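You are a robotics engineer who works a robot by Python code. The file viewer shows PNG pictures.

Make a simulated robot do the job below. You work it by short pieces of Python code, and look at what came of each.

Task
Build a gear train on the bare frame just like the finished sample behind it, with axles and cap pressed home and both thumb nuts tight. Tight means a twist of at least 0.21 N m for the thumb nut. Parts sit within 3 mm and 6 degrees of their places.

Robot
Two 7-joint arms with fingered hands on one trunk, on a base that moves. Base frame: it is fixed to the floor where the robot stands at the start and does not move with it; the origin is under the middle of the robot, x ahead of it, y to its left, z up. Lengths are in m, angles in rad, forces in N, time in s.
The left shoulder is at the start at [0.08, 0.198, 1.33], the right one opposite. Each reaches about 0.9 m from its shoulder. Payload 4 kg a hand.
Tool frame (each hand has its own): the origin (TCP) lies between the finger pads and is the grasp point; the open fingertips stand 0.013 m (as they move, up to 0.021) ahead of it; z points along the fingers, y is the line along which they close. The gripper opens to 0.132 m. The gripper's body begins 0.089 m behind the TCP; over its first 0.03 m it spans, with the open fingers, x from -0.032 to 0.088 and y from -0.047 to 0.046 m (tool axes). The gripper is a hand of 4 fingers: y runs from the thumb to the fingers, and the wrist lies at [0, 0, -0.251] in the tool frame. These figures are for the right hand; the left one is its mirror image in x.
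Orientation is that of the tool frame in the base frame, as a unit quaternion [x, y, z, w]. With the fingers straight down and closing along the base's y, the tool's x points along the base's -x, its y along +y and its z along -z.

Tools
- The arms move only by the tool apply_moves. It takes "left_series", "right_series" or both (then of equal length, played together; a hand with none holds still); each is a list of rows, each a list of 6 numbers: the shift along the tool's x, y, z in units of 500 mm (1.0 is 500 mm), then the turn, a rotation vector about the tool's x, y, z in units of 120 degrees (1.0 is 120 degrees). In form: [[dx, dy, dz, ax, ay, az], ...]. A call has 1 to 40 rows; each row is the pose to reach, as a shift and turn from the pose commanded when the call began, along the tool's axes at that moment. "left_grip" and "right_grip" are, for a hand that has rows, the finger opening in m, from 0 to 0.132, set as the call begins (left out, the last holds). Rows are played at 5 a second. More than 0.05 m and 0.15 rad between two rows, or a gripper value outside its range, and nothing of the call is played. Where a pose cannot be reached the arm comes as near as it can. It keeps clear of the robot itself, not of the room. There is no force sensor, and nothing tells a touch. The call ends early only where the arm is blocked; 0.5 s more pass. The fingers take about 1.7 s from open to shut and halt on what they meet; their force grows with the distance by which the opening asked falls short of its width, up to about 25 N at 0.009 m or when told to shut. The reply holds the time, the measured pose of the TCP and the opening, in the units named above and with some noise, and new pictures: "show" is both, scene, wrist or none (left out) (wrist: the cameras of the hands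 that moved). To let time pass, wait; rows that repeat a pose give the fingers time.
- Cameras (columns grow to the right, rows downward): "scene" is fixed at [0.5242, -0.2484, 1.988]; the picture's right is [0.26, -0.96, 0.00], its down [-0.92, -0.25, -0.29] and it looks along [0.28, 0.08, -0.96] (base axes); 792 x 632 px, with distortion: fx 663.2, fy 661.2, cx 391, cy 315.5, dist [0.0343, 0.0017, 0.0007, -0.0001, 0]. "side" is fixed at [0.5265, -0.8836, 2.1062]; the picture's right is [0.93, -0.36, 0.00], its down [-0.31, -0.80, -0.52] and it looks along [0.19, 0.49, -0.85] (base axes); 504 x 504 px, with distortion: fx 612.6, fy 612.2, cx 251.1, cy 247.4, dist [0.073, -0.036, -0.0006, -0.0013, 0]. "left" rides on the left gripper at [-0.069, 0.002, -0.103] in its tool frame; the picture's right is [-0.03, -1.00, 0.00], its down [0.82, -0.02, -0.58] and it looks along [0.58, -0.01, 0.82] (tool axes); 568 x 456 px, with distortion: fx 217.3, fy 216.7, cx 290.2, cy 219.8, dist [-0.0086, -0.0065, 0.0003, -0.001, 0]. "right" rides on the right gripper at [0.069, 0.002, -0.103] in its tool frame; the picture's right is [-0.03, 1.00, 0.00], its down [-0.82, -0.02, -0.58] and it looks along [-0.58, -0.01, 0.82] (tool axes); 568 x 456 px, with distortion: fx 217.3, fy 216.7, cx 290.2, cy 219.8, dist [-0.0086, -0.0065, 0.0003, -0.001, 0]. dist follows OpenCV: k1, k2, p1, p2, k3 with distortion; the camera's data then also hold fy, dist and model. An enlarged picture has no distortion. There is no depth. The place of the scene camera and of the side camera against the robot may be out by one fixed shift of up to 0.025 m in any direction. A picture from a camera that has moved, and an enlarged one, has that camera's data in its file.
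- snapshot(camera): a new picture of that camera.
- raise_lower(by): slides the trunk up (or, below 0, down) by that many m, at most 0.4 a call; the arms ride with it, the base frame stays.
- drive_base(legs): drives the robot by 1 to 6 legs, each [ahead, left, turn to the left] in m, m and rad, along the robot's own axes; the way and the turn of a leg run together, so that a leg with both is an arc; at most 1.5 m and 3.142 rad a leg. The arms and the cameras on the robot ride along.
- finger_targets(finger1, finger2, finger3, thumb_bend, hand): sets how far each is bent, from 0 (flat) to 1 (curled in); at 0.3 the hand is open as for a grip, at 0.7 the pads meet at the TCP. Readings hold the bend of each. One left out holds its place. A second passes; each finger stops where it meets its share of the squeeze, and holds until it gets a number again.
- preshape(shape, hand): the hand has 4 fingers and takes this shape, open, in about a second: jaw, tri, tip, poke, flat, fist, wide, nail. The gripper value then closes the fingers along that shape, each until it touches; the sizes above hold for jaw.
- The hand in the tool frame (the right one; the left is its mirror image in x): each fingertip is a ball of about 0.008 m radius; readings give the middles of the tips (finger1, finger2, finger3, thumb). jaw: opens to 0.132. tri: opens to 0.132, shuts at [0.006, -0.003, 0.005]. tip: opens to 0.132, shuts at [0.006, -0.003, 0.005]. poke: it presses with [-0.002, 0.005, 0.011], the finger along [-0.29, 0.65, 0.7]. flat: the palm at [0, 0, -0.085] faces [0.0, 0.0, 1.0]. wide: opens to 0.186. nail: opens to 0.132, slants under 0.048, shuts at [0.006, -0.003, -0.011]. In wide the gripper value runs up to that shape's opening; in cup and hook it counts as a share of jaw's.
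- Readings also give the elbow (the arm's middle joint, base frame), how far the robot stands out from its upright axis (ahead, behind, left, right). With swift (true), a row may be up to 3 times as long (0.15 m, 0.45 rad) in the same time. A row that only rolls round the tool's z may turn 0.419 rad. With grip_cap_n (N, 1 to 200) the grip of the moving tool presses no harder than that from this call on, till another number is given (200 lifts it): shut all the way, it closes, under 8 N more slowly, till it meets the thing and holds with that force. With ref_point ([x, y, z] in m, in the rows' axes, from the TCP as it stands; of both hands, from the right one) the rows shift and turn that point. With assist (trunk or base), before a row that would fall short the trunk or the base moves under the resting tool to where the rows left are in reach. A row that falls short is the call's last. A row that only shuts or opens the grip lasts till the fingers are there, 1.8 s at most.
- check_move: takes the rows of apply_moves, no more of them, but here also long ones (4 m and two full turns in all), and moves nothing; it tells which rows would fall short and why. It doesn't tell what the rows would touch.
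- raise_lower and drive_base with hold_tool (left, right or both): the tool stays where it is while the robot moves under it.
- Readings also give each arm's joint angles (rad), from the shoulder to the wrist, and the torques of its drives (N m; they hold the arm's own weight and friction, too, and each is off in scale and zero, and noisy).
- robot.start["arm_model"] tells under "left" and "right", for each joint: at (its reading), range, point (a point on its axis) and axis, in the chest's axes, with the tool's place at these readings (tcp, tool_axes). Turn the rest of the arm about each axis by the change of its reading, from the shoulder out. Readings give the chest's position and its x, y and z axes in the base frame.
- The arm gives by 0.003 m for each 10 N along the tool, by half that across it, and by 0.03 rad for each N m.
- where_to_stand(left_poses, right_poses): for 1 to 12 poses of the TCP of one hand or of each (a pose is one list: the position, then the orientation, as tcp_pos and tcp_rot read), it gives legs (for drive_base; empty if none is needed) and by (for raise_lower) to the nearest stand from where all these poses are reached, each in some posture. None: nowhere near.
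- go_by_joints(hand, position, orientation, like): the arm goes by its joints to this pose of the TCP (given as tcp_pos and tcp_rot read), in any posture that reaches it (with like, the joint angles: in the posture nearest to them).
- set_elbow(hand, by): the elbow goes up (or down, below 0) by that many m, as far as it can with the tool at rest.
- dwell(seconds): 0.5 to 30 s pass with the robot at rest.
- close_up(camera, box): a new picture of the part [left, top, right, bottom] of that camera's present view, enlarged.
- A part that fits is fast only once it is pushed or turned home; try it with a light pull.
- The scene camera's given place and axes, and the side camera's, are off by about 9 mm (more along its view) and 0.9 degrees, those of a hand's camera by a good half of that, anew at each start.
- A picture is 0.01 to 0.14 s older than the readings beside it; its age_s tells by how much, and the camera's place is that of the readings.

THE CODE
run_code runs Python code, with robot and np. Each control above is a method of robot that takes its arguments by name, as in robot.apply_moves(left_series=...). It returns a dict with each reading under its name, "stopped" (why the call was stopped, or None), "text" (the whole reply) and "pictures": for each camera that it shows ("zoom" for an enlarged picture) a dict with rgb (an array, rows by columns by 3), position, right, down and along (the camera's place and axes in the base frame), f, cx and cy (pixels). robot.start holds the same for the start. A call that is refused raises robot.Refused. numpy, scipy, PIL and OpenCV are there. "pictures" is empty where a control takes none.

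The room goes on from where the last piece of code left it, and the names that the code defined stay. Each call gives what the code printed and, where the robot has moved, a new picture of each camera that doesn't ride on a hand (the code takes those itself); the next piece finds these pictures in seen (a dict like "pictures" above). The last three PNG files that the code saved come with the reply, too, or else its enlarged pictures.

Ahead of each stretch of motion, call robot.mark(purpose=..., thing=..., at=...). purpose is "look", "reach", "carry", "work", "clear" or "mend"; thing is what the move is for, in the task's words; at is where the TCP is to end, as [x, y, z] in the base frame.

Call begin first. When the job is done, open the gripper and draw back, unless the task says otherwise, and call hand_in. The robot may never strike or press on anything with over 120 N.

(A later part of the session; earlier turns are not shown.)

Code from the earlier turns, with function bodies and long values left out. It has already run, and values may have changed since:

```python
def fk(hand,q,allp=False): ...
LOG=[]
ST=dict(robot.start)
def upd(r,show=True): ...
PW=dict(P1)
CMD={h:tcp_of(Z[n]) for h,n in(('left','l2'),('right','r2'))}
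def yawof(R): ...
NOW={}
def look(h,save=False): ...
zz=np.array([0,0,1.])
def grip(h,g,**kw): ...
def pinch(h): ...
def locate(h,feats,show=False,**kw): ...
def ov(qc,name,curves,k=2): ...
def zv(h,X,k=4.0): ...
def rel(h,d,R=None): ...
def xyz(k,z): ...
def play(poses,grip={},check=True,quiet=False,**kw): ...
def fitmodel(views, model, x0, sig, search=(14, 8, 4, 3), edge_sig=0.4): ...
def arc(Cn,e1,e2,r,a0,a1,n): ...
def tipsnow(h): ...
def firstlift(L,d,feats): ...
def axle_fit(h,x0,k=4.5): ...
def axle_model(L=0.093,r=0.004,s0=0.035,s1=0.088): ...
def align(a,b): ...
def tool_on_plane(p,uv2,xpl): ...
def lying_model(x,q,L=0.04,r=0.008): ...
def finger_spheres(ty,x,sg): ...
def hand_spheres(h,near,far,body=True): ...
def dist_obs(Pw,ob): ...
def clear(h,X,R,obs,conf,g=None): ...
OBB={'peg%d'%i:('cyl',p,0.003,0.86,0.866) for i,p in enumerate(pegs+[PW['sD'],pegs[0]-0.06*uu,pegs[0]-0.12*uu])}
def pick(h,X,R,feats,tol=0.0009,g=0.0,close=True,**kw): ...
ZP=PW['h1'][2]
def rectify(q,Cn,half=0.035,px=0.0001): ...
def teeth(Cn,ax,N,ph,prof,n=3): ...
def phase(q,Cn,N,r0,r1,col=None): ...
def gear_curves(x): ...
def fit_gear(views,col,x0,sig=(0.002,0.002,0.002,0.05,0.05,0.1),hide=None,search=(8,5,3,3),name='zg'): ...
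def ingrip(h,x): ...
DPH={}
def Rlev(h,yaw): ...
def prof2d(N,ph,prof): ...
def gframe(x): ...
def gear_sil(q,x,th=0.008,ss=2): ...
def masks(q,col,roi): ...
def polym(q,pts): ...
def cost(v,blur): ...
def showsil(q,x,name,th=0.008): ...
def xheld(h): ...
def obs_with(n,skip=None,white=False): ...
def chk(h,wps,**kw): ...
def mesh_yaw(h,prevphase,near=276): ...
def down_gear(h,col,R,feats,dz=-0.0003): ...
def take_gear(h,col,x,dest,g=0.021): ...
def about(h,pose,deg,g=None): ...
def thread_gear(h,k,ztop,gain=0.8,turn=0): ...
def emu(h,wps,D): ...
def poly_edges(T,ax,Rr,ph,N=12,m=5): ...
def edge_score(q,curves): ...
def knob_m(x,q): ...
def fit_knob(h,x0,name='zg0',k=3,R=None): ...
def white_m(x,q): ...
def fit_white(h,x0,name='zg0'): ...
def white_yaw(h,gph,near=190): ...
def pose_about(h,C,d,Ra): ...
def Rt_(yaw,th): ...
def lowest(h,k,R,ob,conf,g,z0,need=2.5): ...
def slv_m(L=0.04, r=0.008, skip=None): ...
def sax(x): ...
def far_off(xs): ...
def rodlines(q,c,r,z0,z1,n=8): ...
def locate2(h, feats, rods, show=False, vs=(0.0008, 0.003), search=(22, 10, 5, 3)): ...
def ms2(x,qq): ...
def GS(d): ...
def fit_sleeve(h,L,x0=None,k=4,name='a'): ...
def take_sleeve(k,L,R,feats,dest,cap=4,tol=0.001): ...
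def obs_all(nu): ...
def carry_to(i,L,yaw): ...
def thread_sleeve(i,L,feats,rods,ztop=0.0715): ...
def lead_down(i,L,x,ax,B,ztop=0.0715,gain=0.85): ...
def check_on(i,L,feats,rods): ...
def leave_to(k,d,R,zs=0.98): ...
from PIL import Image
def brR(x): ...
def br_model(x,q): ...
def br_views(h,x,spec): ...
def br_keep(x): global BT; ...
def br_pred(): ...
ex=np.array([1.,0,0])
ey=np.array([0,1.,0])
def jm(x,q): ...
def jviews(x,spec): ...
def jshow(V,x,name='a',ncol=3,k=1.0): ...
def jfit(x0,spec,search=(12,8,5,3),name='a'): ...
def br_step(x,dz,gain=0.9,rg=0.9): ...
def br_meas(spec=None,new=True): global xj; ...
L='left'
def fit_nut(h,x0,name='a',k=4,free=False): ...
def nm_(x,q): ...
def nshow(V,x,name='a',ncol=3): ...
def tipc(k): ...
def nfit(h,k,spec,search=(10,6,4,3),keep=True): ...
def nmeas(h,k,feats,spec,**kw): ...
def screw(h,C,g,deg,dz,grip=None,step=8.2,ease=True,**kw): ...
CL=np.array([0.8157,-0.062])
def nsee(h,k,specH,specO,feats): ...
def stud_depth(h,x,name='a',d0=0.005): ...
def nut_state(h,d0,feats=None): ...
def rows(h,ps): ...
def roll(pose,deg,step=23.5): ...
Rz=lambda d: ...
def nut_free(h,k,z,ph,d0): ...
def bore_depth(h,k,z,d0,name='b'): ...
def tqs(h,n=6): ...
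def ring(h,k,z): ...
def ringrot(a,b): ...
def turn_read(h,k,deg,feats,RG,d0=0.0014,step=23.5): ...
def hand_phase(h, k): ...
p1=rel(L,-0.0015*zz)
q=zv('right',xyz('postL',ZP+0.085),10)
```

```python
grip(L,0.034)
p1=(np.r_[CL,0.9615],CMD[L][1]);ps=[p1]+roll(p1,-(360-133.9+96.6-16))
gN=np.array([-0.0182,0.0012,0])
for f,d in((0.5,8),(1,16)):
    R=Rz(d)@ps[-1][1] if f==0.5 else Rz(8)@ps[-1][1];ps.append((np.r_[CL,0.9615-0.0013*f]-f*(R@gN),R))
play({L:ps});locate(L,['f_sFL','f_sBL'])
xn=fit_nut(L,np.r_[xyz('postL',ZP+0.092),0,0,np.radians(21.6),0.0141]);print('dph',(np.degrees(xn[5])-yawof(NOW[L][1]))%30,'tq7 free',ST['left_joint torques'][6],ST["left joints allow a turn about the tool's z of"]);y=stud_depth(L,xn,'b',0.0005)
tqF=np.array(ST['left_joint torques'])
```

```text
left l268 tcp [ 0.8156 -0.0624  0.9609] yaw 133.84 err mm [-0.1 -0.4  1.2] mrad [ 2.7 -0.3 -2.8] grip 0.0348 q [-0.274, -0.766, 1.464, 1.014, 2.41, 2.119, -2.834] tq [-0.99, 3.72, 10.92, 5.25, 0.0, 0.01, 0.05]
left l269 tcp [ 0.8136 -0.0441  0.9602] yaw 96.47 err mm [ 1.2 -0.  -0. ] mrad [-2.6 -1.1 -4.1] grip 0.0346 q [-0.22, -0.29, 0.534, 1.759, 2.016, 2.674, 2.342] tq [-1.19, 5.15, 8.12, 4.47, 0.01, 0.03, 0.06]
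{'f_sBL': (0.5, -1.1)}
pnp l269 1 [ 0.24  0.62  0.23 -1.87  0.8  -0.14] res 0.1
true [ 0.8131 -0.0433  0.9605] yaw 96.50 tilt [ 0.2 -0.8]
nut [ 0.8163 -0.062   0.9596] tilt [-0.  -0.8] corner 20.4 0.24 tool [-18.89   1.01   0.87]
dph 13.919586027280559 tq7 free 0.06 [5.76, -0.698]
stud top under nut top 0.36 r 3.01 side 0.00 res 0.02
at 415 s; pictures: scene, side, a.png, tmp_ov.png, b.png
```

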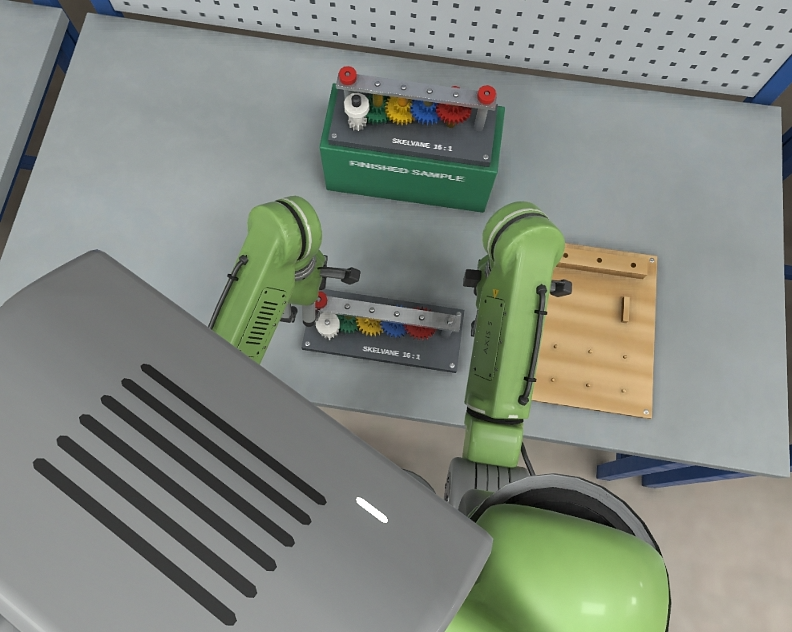

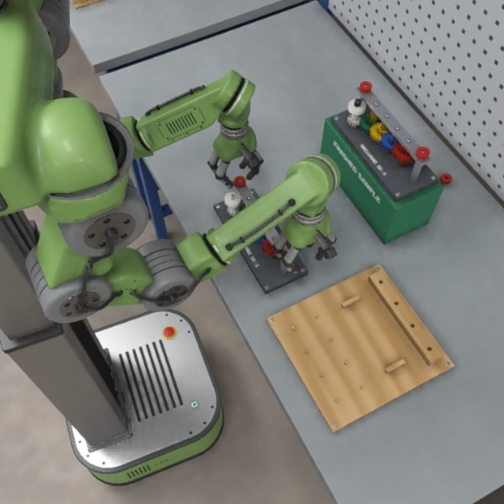

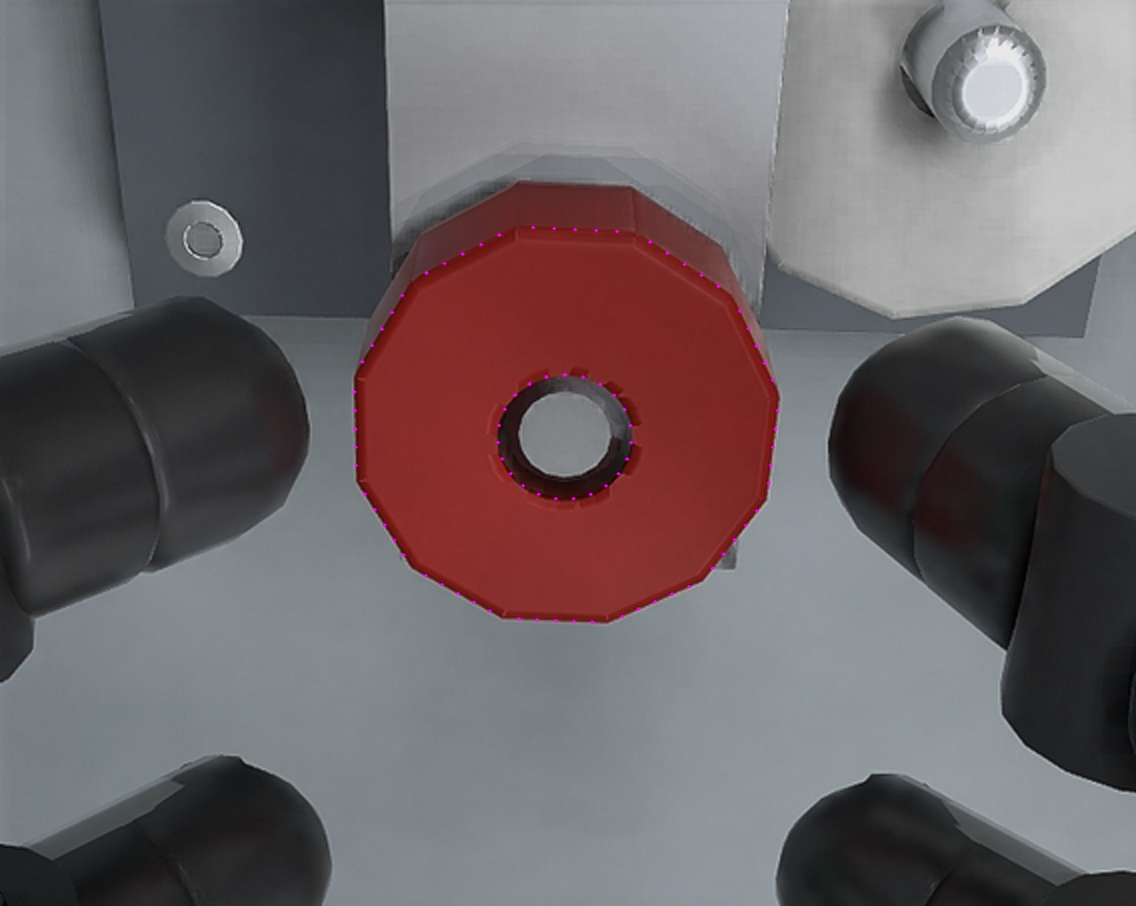

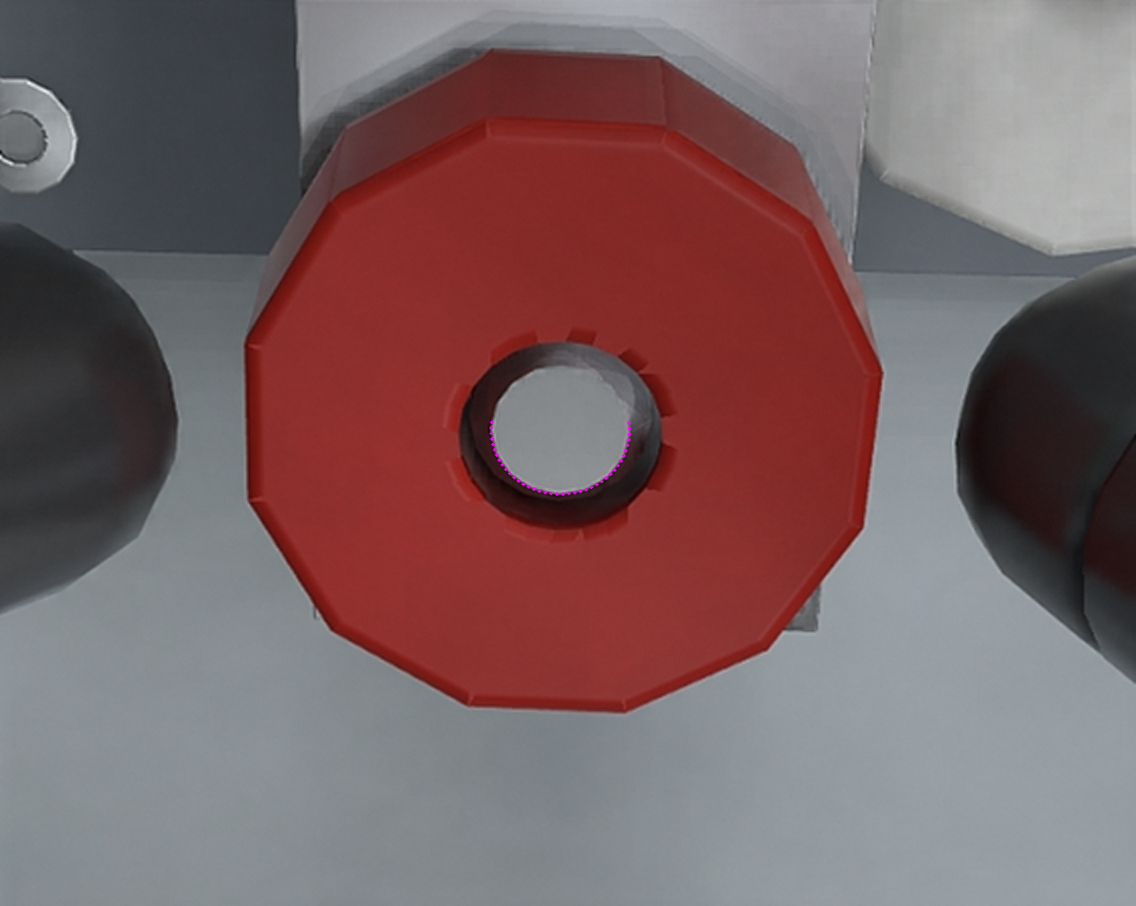

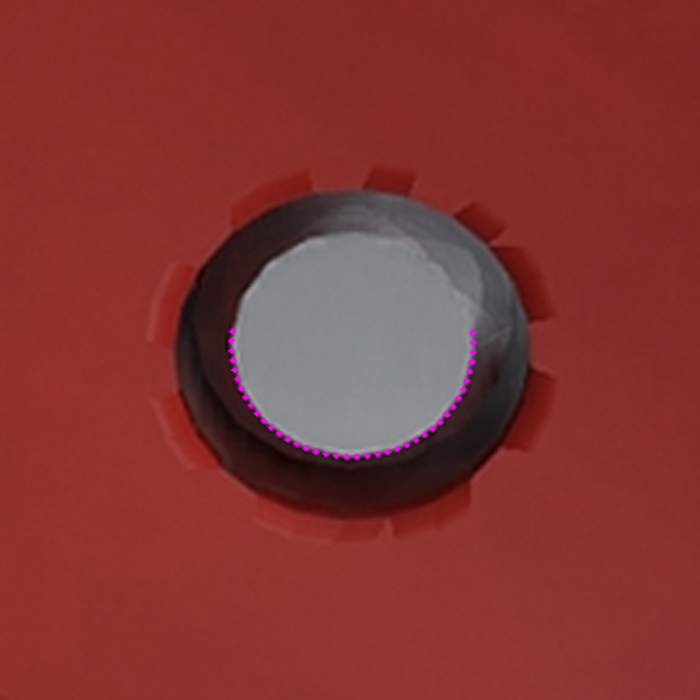

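```python
def twist(h,g,t0=np.array([0.03,-0.02,0.02])):
    P,R,pts,axs=fk(h,ST[h+'_joint angles'],True);Pn=P+R@g;A=np.array([np.r_[np.cross(a,Pn-p)[:2],a[2]] for a,p in zip(axs[4:],pts[4:])])
    s=np.linalg.solve(A,np.array(ST[h+'_joint torques'][4:])-t0);print('side force',s[:2].round(1),'twist cw %.3f'%-s[2],'raw',ST[h+'_joint torques'][4:]);return -s[2]
def pinch_read(h,k,feats):
    locate(h,feats);tipsnow(h);x=fit_nut(h,np.r_[xyz(k,ZP+0.0918),0,0,np.radians(DPH[h]+yawof(NOW[h][1])),0.0141],k=6);DPH[h]=np.degrees(x[5])-yawof(NOW[h][1]);print('dph %.1f'%(DPH[h]%30));twist(h,gN if h=='left' else gNR);return x
DPH[L]=13.9;twist(L,gN)
grip(L,0.0,grip_cap_n=200);tipsnow(L);twist(L,gN)
screw(L,CL,gN,32,0.0);xn=pinch_read(L,'postL',['f_sFL','f_sBL'])
```

```text
side force [-0.3  0.1] twist cw -0.046 raw [0.01, 0.03, 0.06]
left l270 tcp [ 0.8135 -0.0441  0.9599] yaw 96.47 err mm [ 1.1 -0.  -0.3] mrad [-3.  -0.2 -4. ] grip 0.0211 q [-0.22, -0.29, 0.534, 1.759, 2.018, 2.674, 2.342] tq [-1.11, 5.17, 8.24, 5.19, 0.05, -0.11, 0.06]
416.3 0.0211 [0.62, 0.67, 0.66, 0.63] [[-18.0, 22.1, 4.3], [18.4, 13.1, 4.3], [18.6, -15.3, 4.9], [-17.9, -19.5, 5.2]]
side force [ 1.4 -0.5] twist cw -0.016 raw [0.05, -0.11, 0.06]
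left l271 tcp [ 0.8243 -0.0429  0.9611] yaw 64.67 err mm [1.9 2.2 0.9] mrad [ 2.8  1.7 -0.5] grip 0.0145 q [-0.216, -0.307, 0.627, 1.66, 2.058, 2.62, 1.829] tq [-3.05, 5.58, 8.94, 5.51, 1.18, 0.57, -0.06]
{'f_sFL': (-0.0, -0.9)}
pnp l271 1 [ 0.2   0.51  0.17 -1.47  0.36  0.61] res 0.1
true [ 0.8244 -0.0421  0.9614] yaw 64.65 tilt [-1.7  4.4]
417.7 0.0145 [0.64, 0.72, 0.71, 0.63] [[-18.3, 19.5, 4.5], [17.7, 3.2, 4.1], [18.2, -5.4, 3.3], [-18.5, -16.5, 4.3]]
nut [ 0.8167 -0.0623  0.9609] tilt [-0.7 -1.1] corner 19.5 0.28 tool [-21.49   1.65   0.39]
dph 14.9
side force [ 1.8 -5.4] twist cw 0.148 raw [1.18, 0.57, -0.06]
at 418 s; pictures: scene, side, a.png
```

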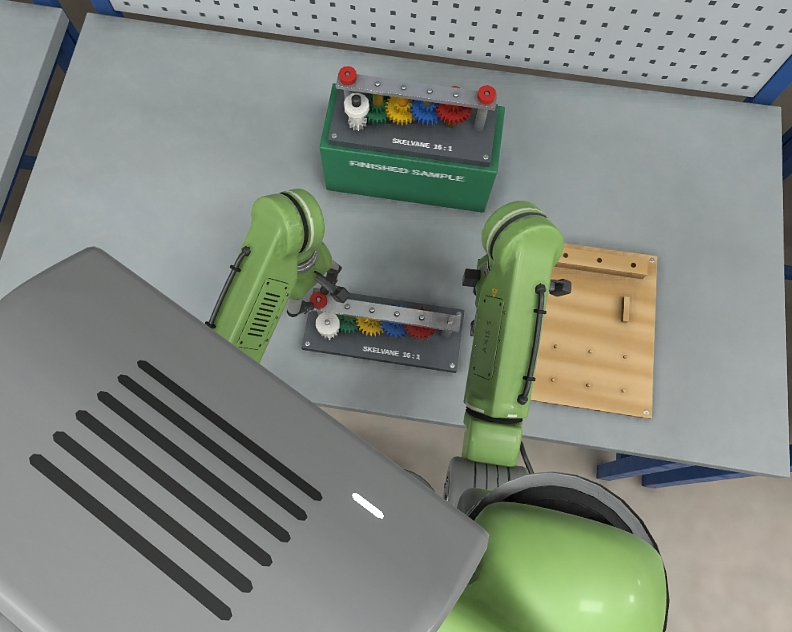

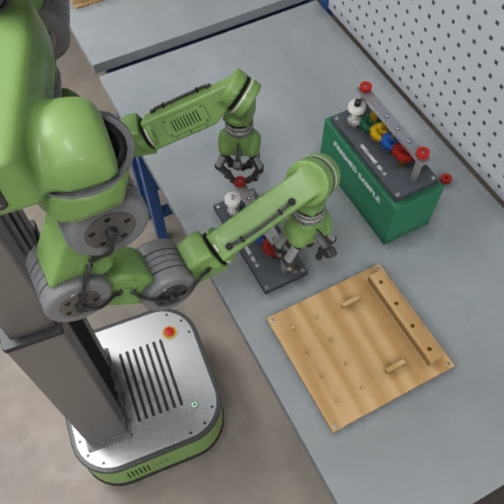

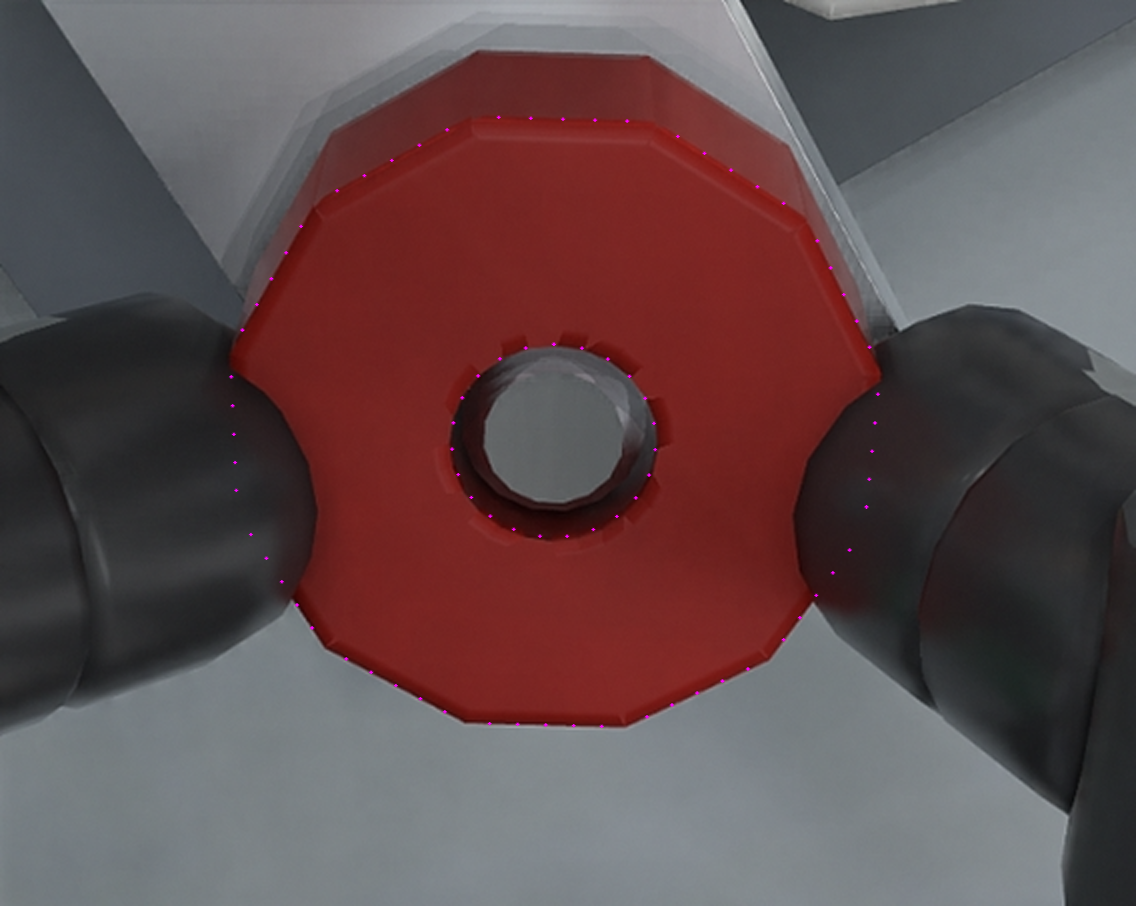

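```python
for i in range(2):
    upd(robot.dwell(seconds=0.5));print(ST['time']);twist(L,np.array([-0.021,0.0016,0]));tipsnow(L)
print([ (l['time'],l['left_joint torques'][6]) for l in LOG[-40:] if 'left_joint torques' in l])
```

```text
418.2
side force [ 2.4 -6.6] twist cw 0.147 raw [1.43, 0.72, -0.03]
418.2 0.0145 [0.64, 0.72, 0.71, 0.63] [[-18.3, 19.5, 4.5], [17.7, 3.2, 4.1], [18.2, -5.4, 3.3], [-18.5, -16.5, 4.3]]
418.7
side force [ 2.1 -6.8] twist cw 0.144 raw [1.48, 0.78, -0.03]
418.7 0.0145 [0.64, 0.72, 0.71, 0.63] [[-18.3, 19.5, 4.5], [17.7, 3.2, 4.1], [18.2, -5.4, 3.3], [-18.5, -16.5, 4.3]]
[(338.8, 0.03), (340.0, 0.03), (343.7, 0.01), (346.0, 0.07), (346.5, 0.0), (347.4, 0.03), (348.3, 0.05), (348.9, 0.08), (352.7, -0.07), (356.4, -0.01), (357.3, 0.01), (360.8, 0.0), (362.1, 0.02), (366.3, -0.02), (368.2, 0.03), (370.7, -0.01), (373.9, 0.06), (376.1, 0.06), (379.9, 0.03), (381.4, 0.08), (385.4, 0.01), (386.5, 0.03), (390.4, -0.01), (391.9, -0.04), (394.3, -0.02), (396.0, -0.04), (398.0, 0.01), (399.2, 0.04), (401.4, 0.03), (402.9, 0.05), (404.7, -0.03), (406.1, -0.03), (407.4, -0.04), (409.1, -0.05), (410.5, 0.05), (415.2, 0.06), (416.3, 0.06), (417.7, -0.06), (418.2, -0.03), (418.7, -0.03)]
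at 419 s; pictures: scene, side
```

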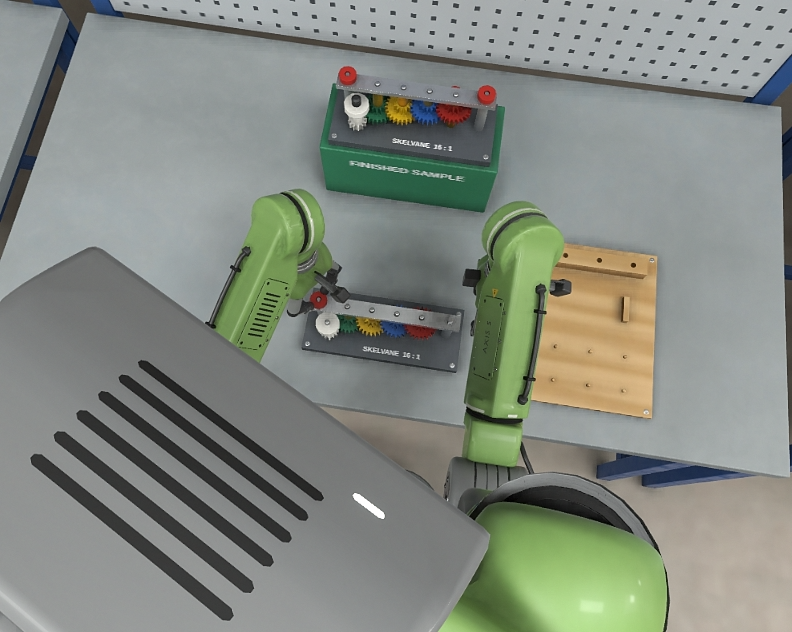

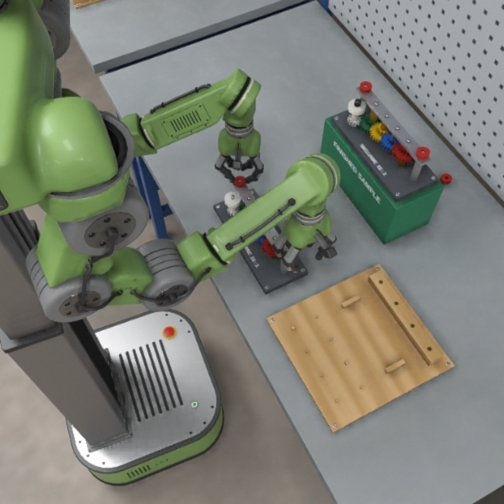

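```python
def screw2(h,C,g0,g1,deg,n,dz=0):
    P,R=CMD[h];z=P[2];ps=[]
    for t in np.arange(1,n+1)/n:
        Rn=Rz(-deg*t)@R;ps.append((np.r_[C,z-dz*t]-Rn@(g0+(g1-g0)*t),Rn))
    return play({h:ps},quiet=True)
g1=np.array([-0.0165,0.0022,0])
screw2(L,CL,gN,g1,8,1);gN=g1;xn=pinch_read(L,'postL',['f_sFL','f_sBL'])
screw2(L,CL,gN,gN,8,1);xn=pinch_read(L,'postL',['f_sFL','f_sBL'])
```

```text
{'f_sFL': (0.0, -0.4)}
pnp l272 1 [ 0.13  0.21  0.07 -0.61  0.26  0.32] res 0.0
true [ 0.8272 -0.0431  0.9617] yaw 56.69 tilt [4.4 9. ]
419.3 0.0141 [0.64, 0.72, 0.71, 0.64] [[-18.3, 19.5, 4.5], [17.7, 3.2, 4.1], [18.2, -5.4, 3.3], [-18.9, -16.2, 5.1]]
nut [ 0.8167 -0.0625  0.9612] tilt [-0.7 -1. ] corner 15.8 0.34 tool [-22.01   1.81   0.35]
dph 19.1
side force [-0.5 -9.1] twist cw 0.278 raw [2.2, 1.43, -0.2]
{'f_sFL': (0.1, -1.3)}
pnp l273 1 [ 0.53  0.6   0.18 -1.64  1.09  1.1 ] res 0.1
true [ 0.8297 -0.0441  0.9613] yaw 49.09 tilt [ 7.1 10.1]
420.0 0.014 [0.64, 0.72, 0.71, 0.64] [[-18.3, 19.5, 4.5], [17.7, 3.2, 4.1], [18.2, -5.4, 3.3], [-18.9, -16.2, 5.1]]
nut [ 0.8165 -0.0624  0.9606] tilt [-0.6 -1. ] corner 10.2 0.26 tool [-22.41   2.03   0.51]
dph 21.1
side force [  0.2 -10.3] twist cw 0.288 raw [2.44, 1.52, -0.17]
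at 420 s; pictures: scene, side, a.png
```

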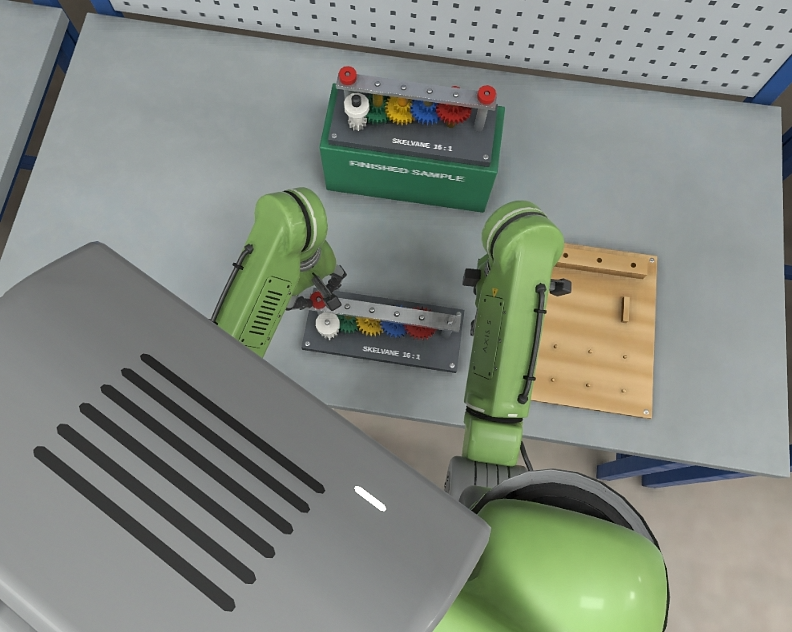

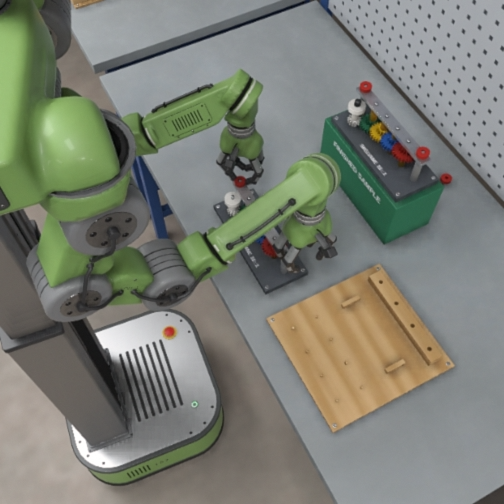

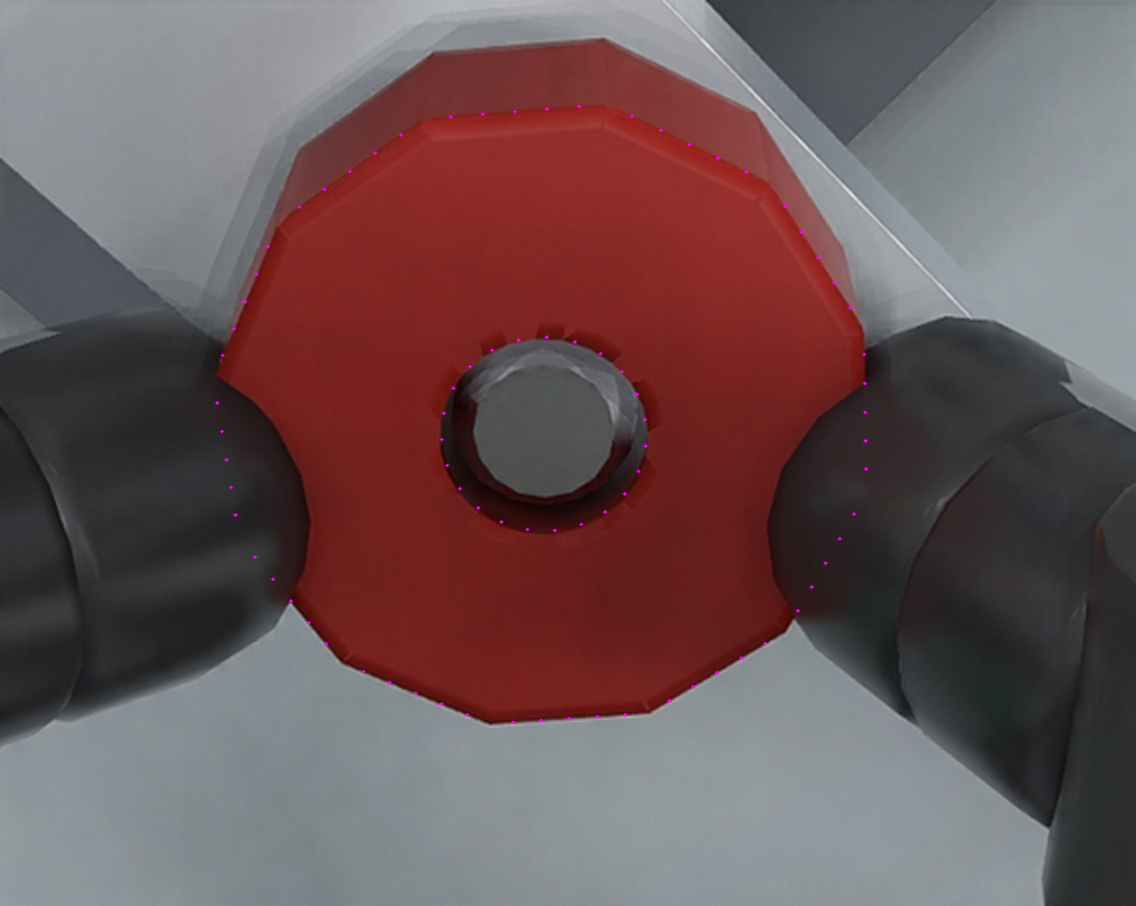

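```python
screw2(L,CL,gN,gN,7,1);xn=pinch_read(L,'postL',['f_sFL','f_sBL']);twist(L,NOW[L][1].T@(xn[:3]-NOW[L][0])*[1,1,0])
```

```text
{'f_sFL': (0.4, -1.9)}
pnp l274 1 [ 1.02  0.66  0.14 -1.69  2.02  1.69] res 0.1
true [ 0.8316 -0.0459  0.9609] yaw 42.16 tilt [5.1 6.7]
420.7 0.0141 [0.64, 0.72, 0.71, 0.64] [[-18.3, 19.5, 4.5], [17.7, 3.2, 4.1], [18.2, -5.4, 3.3], [-18.9, -16.2, 5.1]]
nut [ 0.8163 -0.0625  0.9606] tilt [-0.5 -0.6] corner 3.7 0.26 tool [-22.46   2.03   0.1 ]
dph 21.5
side force [ -1.  -11.7] twist cw 0.295 raw [2.81, 1.9, -0.16]
side force [ -1.  -11.7] twist cw 0.344 raw [2.81, 1.9, -0.16]
at 421 s; pictures: scene, side, a.png
```

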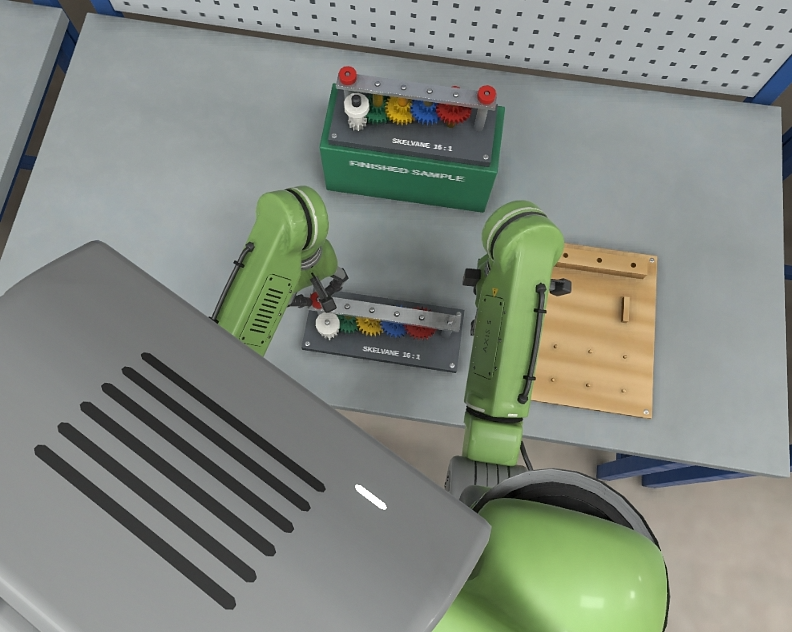

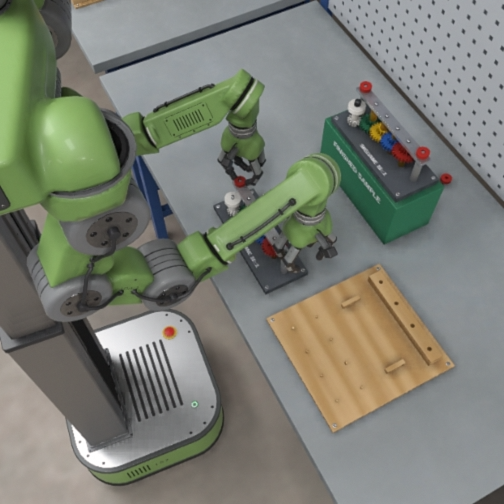

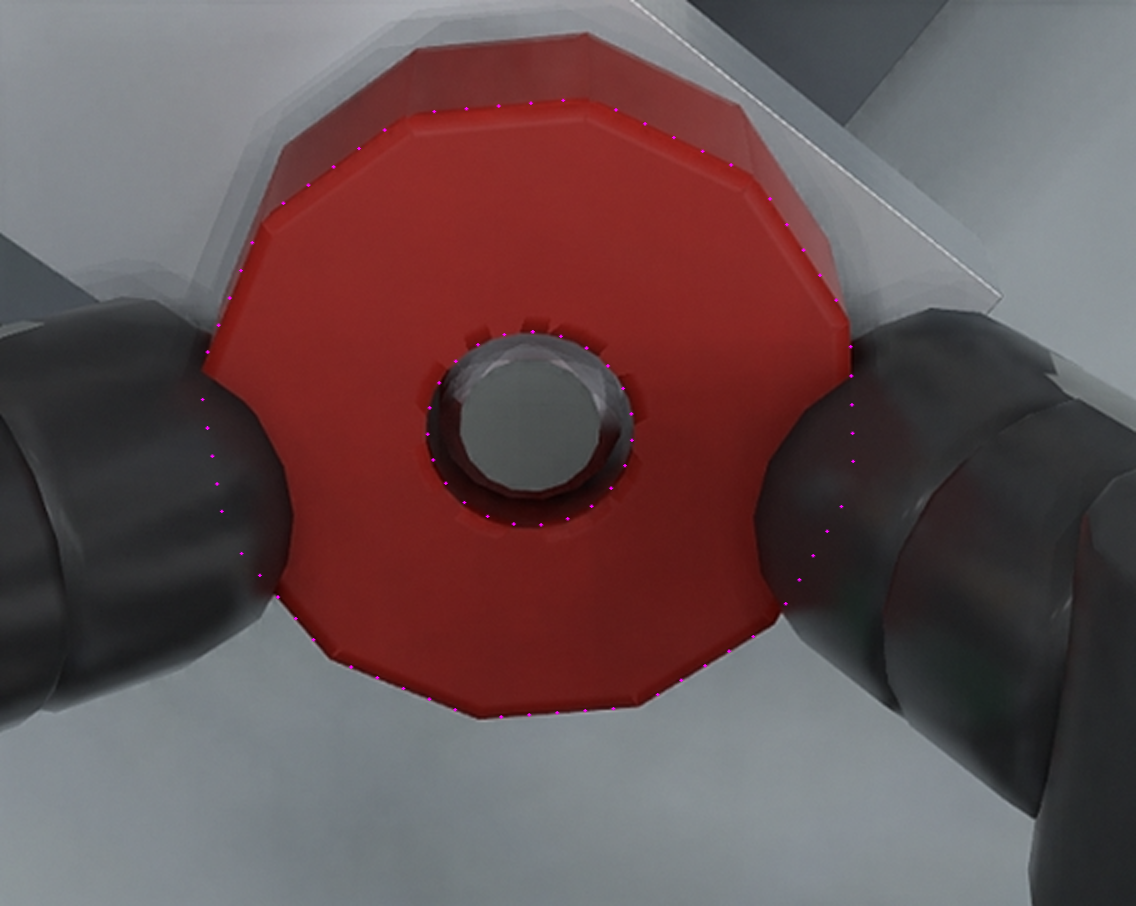

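```python
look('right');locate('right',['f_sBL','f_sBR','f_sFL','b_sFL','b_sBL'])
P,R=NOW[L];tips=[P+R@np.array(t) for t in ST['left_fingertips']];print([((t-xyz('postL',ZP))*1000).round(1) for t in tips])
q=zv('right',xyz('postL',ZP+0.085),8);ov(q,'c',[arc(xyz(t,ZP+0.0777),ex,ey,0.001,0,2*np.pi,10) for t in tips])
print(ST['left_joint torques'],tqF)
P,R,pts,axs=fk(L,ST['left_joint angles'],True);Pn=P+R@np.array([-0.0224,0.002,0.004]);A=np.array([np.r_[np.cross(a,Pn-p),a[2]] for a,p in zip(axs,pts)]);w=1/np.array([0.5,0.6,0.5,0.4,0.1,0.1,0.04])
t0=np.array([-0.6,4.7,9.3,5.0,0.03,-0.02,0.015]);s=np.linalg.lstsq(A*w[:,None],(np.array(ST['left_joint torques'])-t0)*w,rcond=None)[0];print('F,Mz',s.round(2),'res',(A@s-(np.array(ST['left_joint torques'])-t0)).round(2))
r=robot.close_up(camera='side',box=[215,155,265,205]);Image.fromarray(r['pictures']['zoom']['rgb']).resize((800,800),Image.LANCZOS).save('b.png')
```

```text
{'f_sBL': (-0.4, -1.4), 'f_sBR': (-0.4, -1.1), 'b_sBL': (-0.9, -1.1)}
pnp r275 3 [-0.05  0.94  0.22  0.18 -1.47 -1.18] res 0.2
true [ 0.8565 -0.328   1.0113] yaw 278.99 tilt [ 2.2 -4.4]
[array([ 14.8, -10.6,  88. ]), array([30.5, 25.6, 88.7]), array([25.1, 32.3, 89.5]), array([-9.6, 15.4, 87.4])]
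[-4.45, 1.91, 6.52, 4.18, 2.81, 1.9, -0.16] [-1.19  5.15  8.12  4.47  0.01  0.03  0.06]
F,Mz [ -2.43 -11.33  -6.09  -0.32] res [-0.23  0.88  0.52 -0.89 -0.08  0.08 -0.01]
at 421 s; pictures: c.png, b.png
```

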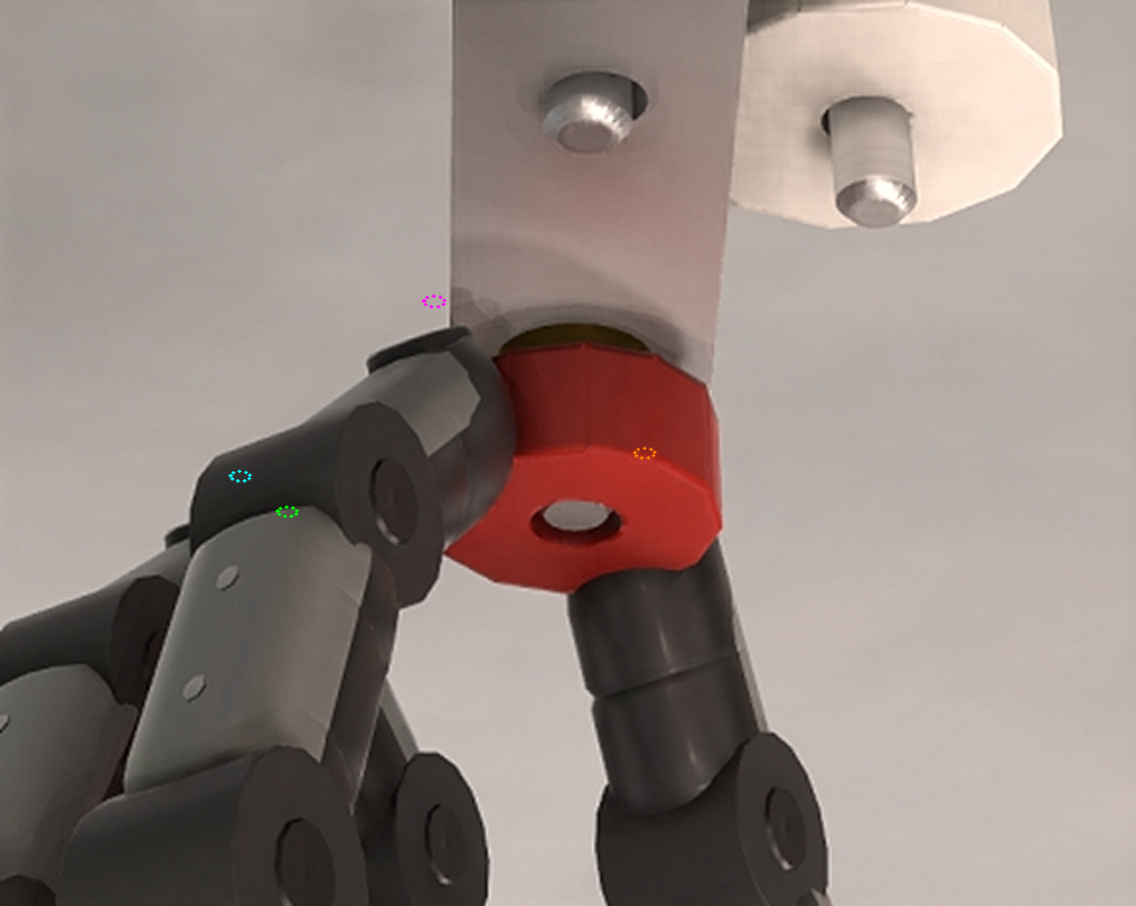

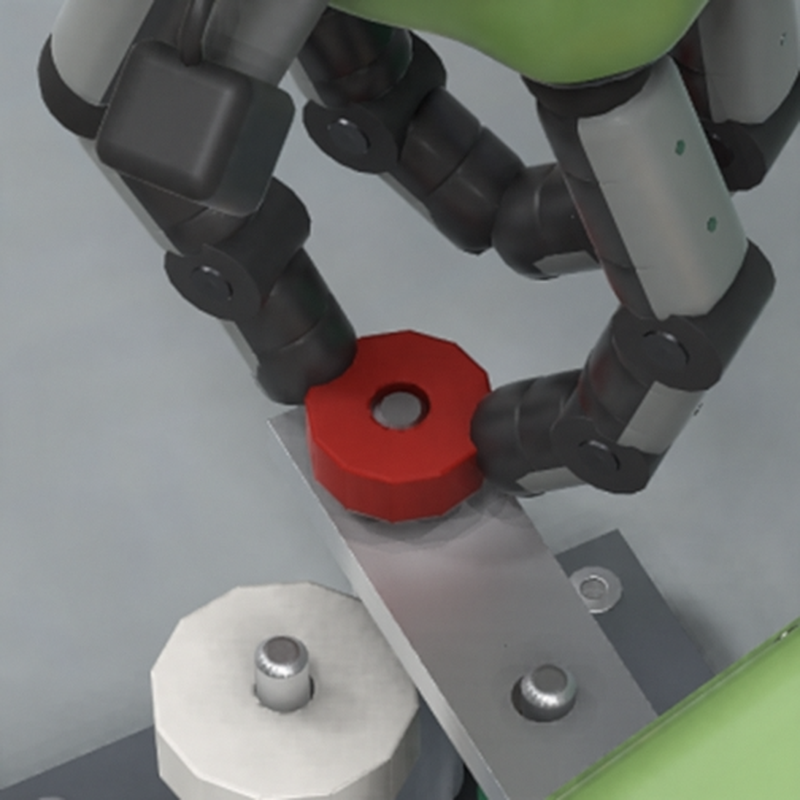

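```python
robot.mark(purpose='clear',thing='thumb nut',at=list(CMD[L][0]+0.05*zz))
grip(L,0.036);locate(L,['f_sFL','f_sBL'])
xn=fit_nut(L,np.r_[xyz('postL',ZP+0.0918),0,0,np.radians(3.7),0.0141],k=6);y=stud_depth(L,xn,'b',0.0003)
print([k for k in PW if k.startswith('S_') or 'cap' in k or 'box' in k]); print({k:PW[k].round(4).tolist() for k in PW if k.startswith('S_') or 'cap' in k or 'box' in k}); print(OBB)
```

```text
left l276 tcp [ 0.8288 -0.0493  0.9607] yaw 41.78 err mm [2.2 0.1 0.5] mrad [ 0.5 -3.1  1.4] grip 0.0371 q [-0.23, -0.325, 0.679, 1.611, 2.1, 2.571, 1.482] tq [-1.14, 5.62, 9.31, 4.73, -0.09, 0.07, 0.01]
{'f_sFL': (1.4, -1.1)}
pnp l276 1 [ 1.15 -0.04 -0.28  0.47  2.61  1.3 ] res 0.1
true [ 0.8276 -0.0484  0.9608] yaw 41.80 tilt [0.7 2.3]
nut [ 0.8168 -0.0622  0.9607] tilt [-0.6 -0.7] corner 4.9 0.24 tool [-17.26   3.13   0.05]
stud top under nut top 0.41 r 3.01 side -0.00 res 0.02
['S_nutL', 'S_nutR', 'S_sFL', 'S_sFR', 'S_cap', 'S_a1', 'S_a2', 'S_a3', 'S_a4']
{'S_nutL': [1.1341, -0.0265, 1.1115], 'S_nutR': [1.1582, -0.2412, 1.1115], 'S_sFL': [1.0795, -0.0145, 1.019], 'S_sFR': [1.1075, -0.265, 1.019], 'S_cap': [1.1059, -0.0479, 1.096], 'S_a1': [1.1376, -0.0734, 1.0996], 'S_a2': [1.1427, -0.1138, 1.099], 'S_a3': [1.1477, -0.1544, 1.0985], 'S_a4': [1.1514, -0.1953, 1.0995]}
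{'peg0': ('cyl', array([ 0.8785, -0.5263,  0.8644]), 0.003, 0.86, 0.866), 'peg1': ('cyl', array([ 0.8853, -0.5861,  0.8645]), 0.003, 0.86, 0.866), 'peg2': ('cyl', array([ 0.819 , -0.5331,  0.8637]), 0.003, 0.86, 0.866), 'peg3': ('cyl', array([ 0.8258, -0.5929,  0.864 ]), 0.003, 0.86, 0.866), 'peg4': ('cyl', array([ 0.8121, -0.4734,  0.9   ]), 0.003, 0.86, 0.866), 'peg5': ('cyl', array([ 0.8719, -0.4666,  0.8644]), 0.003, 0.86, 0.866), 'peg6': ('cyl', array([ 0.8654, -0.407 ,  0.8644]), 0.003, 0.86, 0.866), 'sB': ('cyl', array([ 0.8704, -0.4342,  0.88  ]), 0.008, 0.86, np.float64(0.8799545585434303)), 'sG': ('cyl', array([ 0.8896, -0.571 ,  0.8899]), 0.008, 0.86, np.float64(0.8899312288632757)), 'sH': ('cyl', array([ 0.8113, -0.5882,  0.87  ]), 0.008, 0.86, np.float64(0.8700000701854039)), 'E': ('cap', array([ 0.8237, -0.552 ,  0.8675]), array([ 0.8374, -0.5831,  0.8675]), 0.0085), 'bridge': ('box', array([ 0.9596, -0.4871,  0.8699]), array([0.123, 0.013, 0.01 ]))}
at 422 s; pictures: scene, side, a.png, tmp_ov.png, b.png
```

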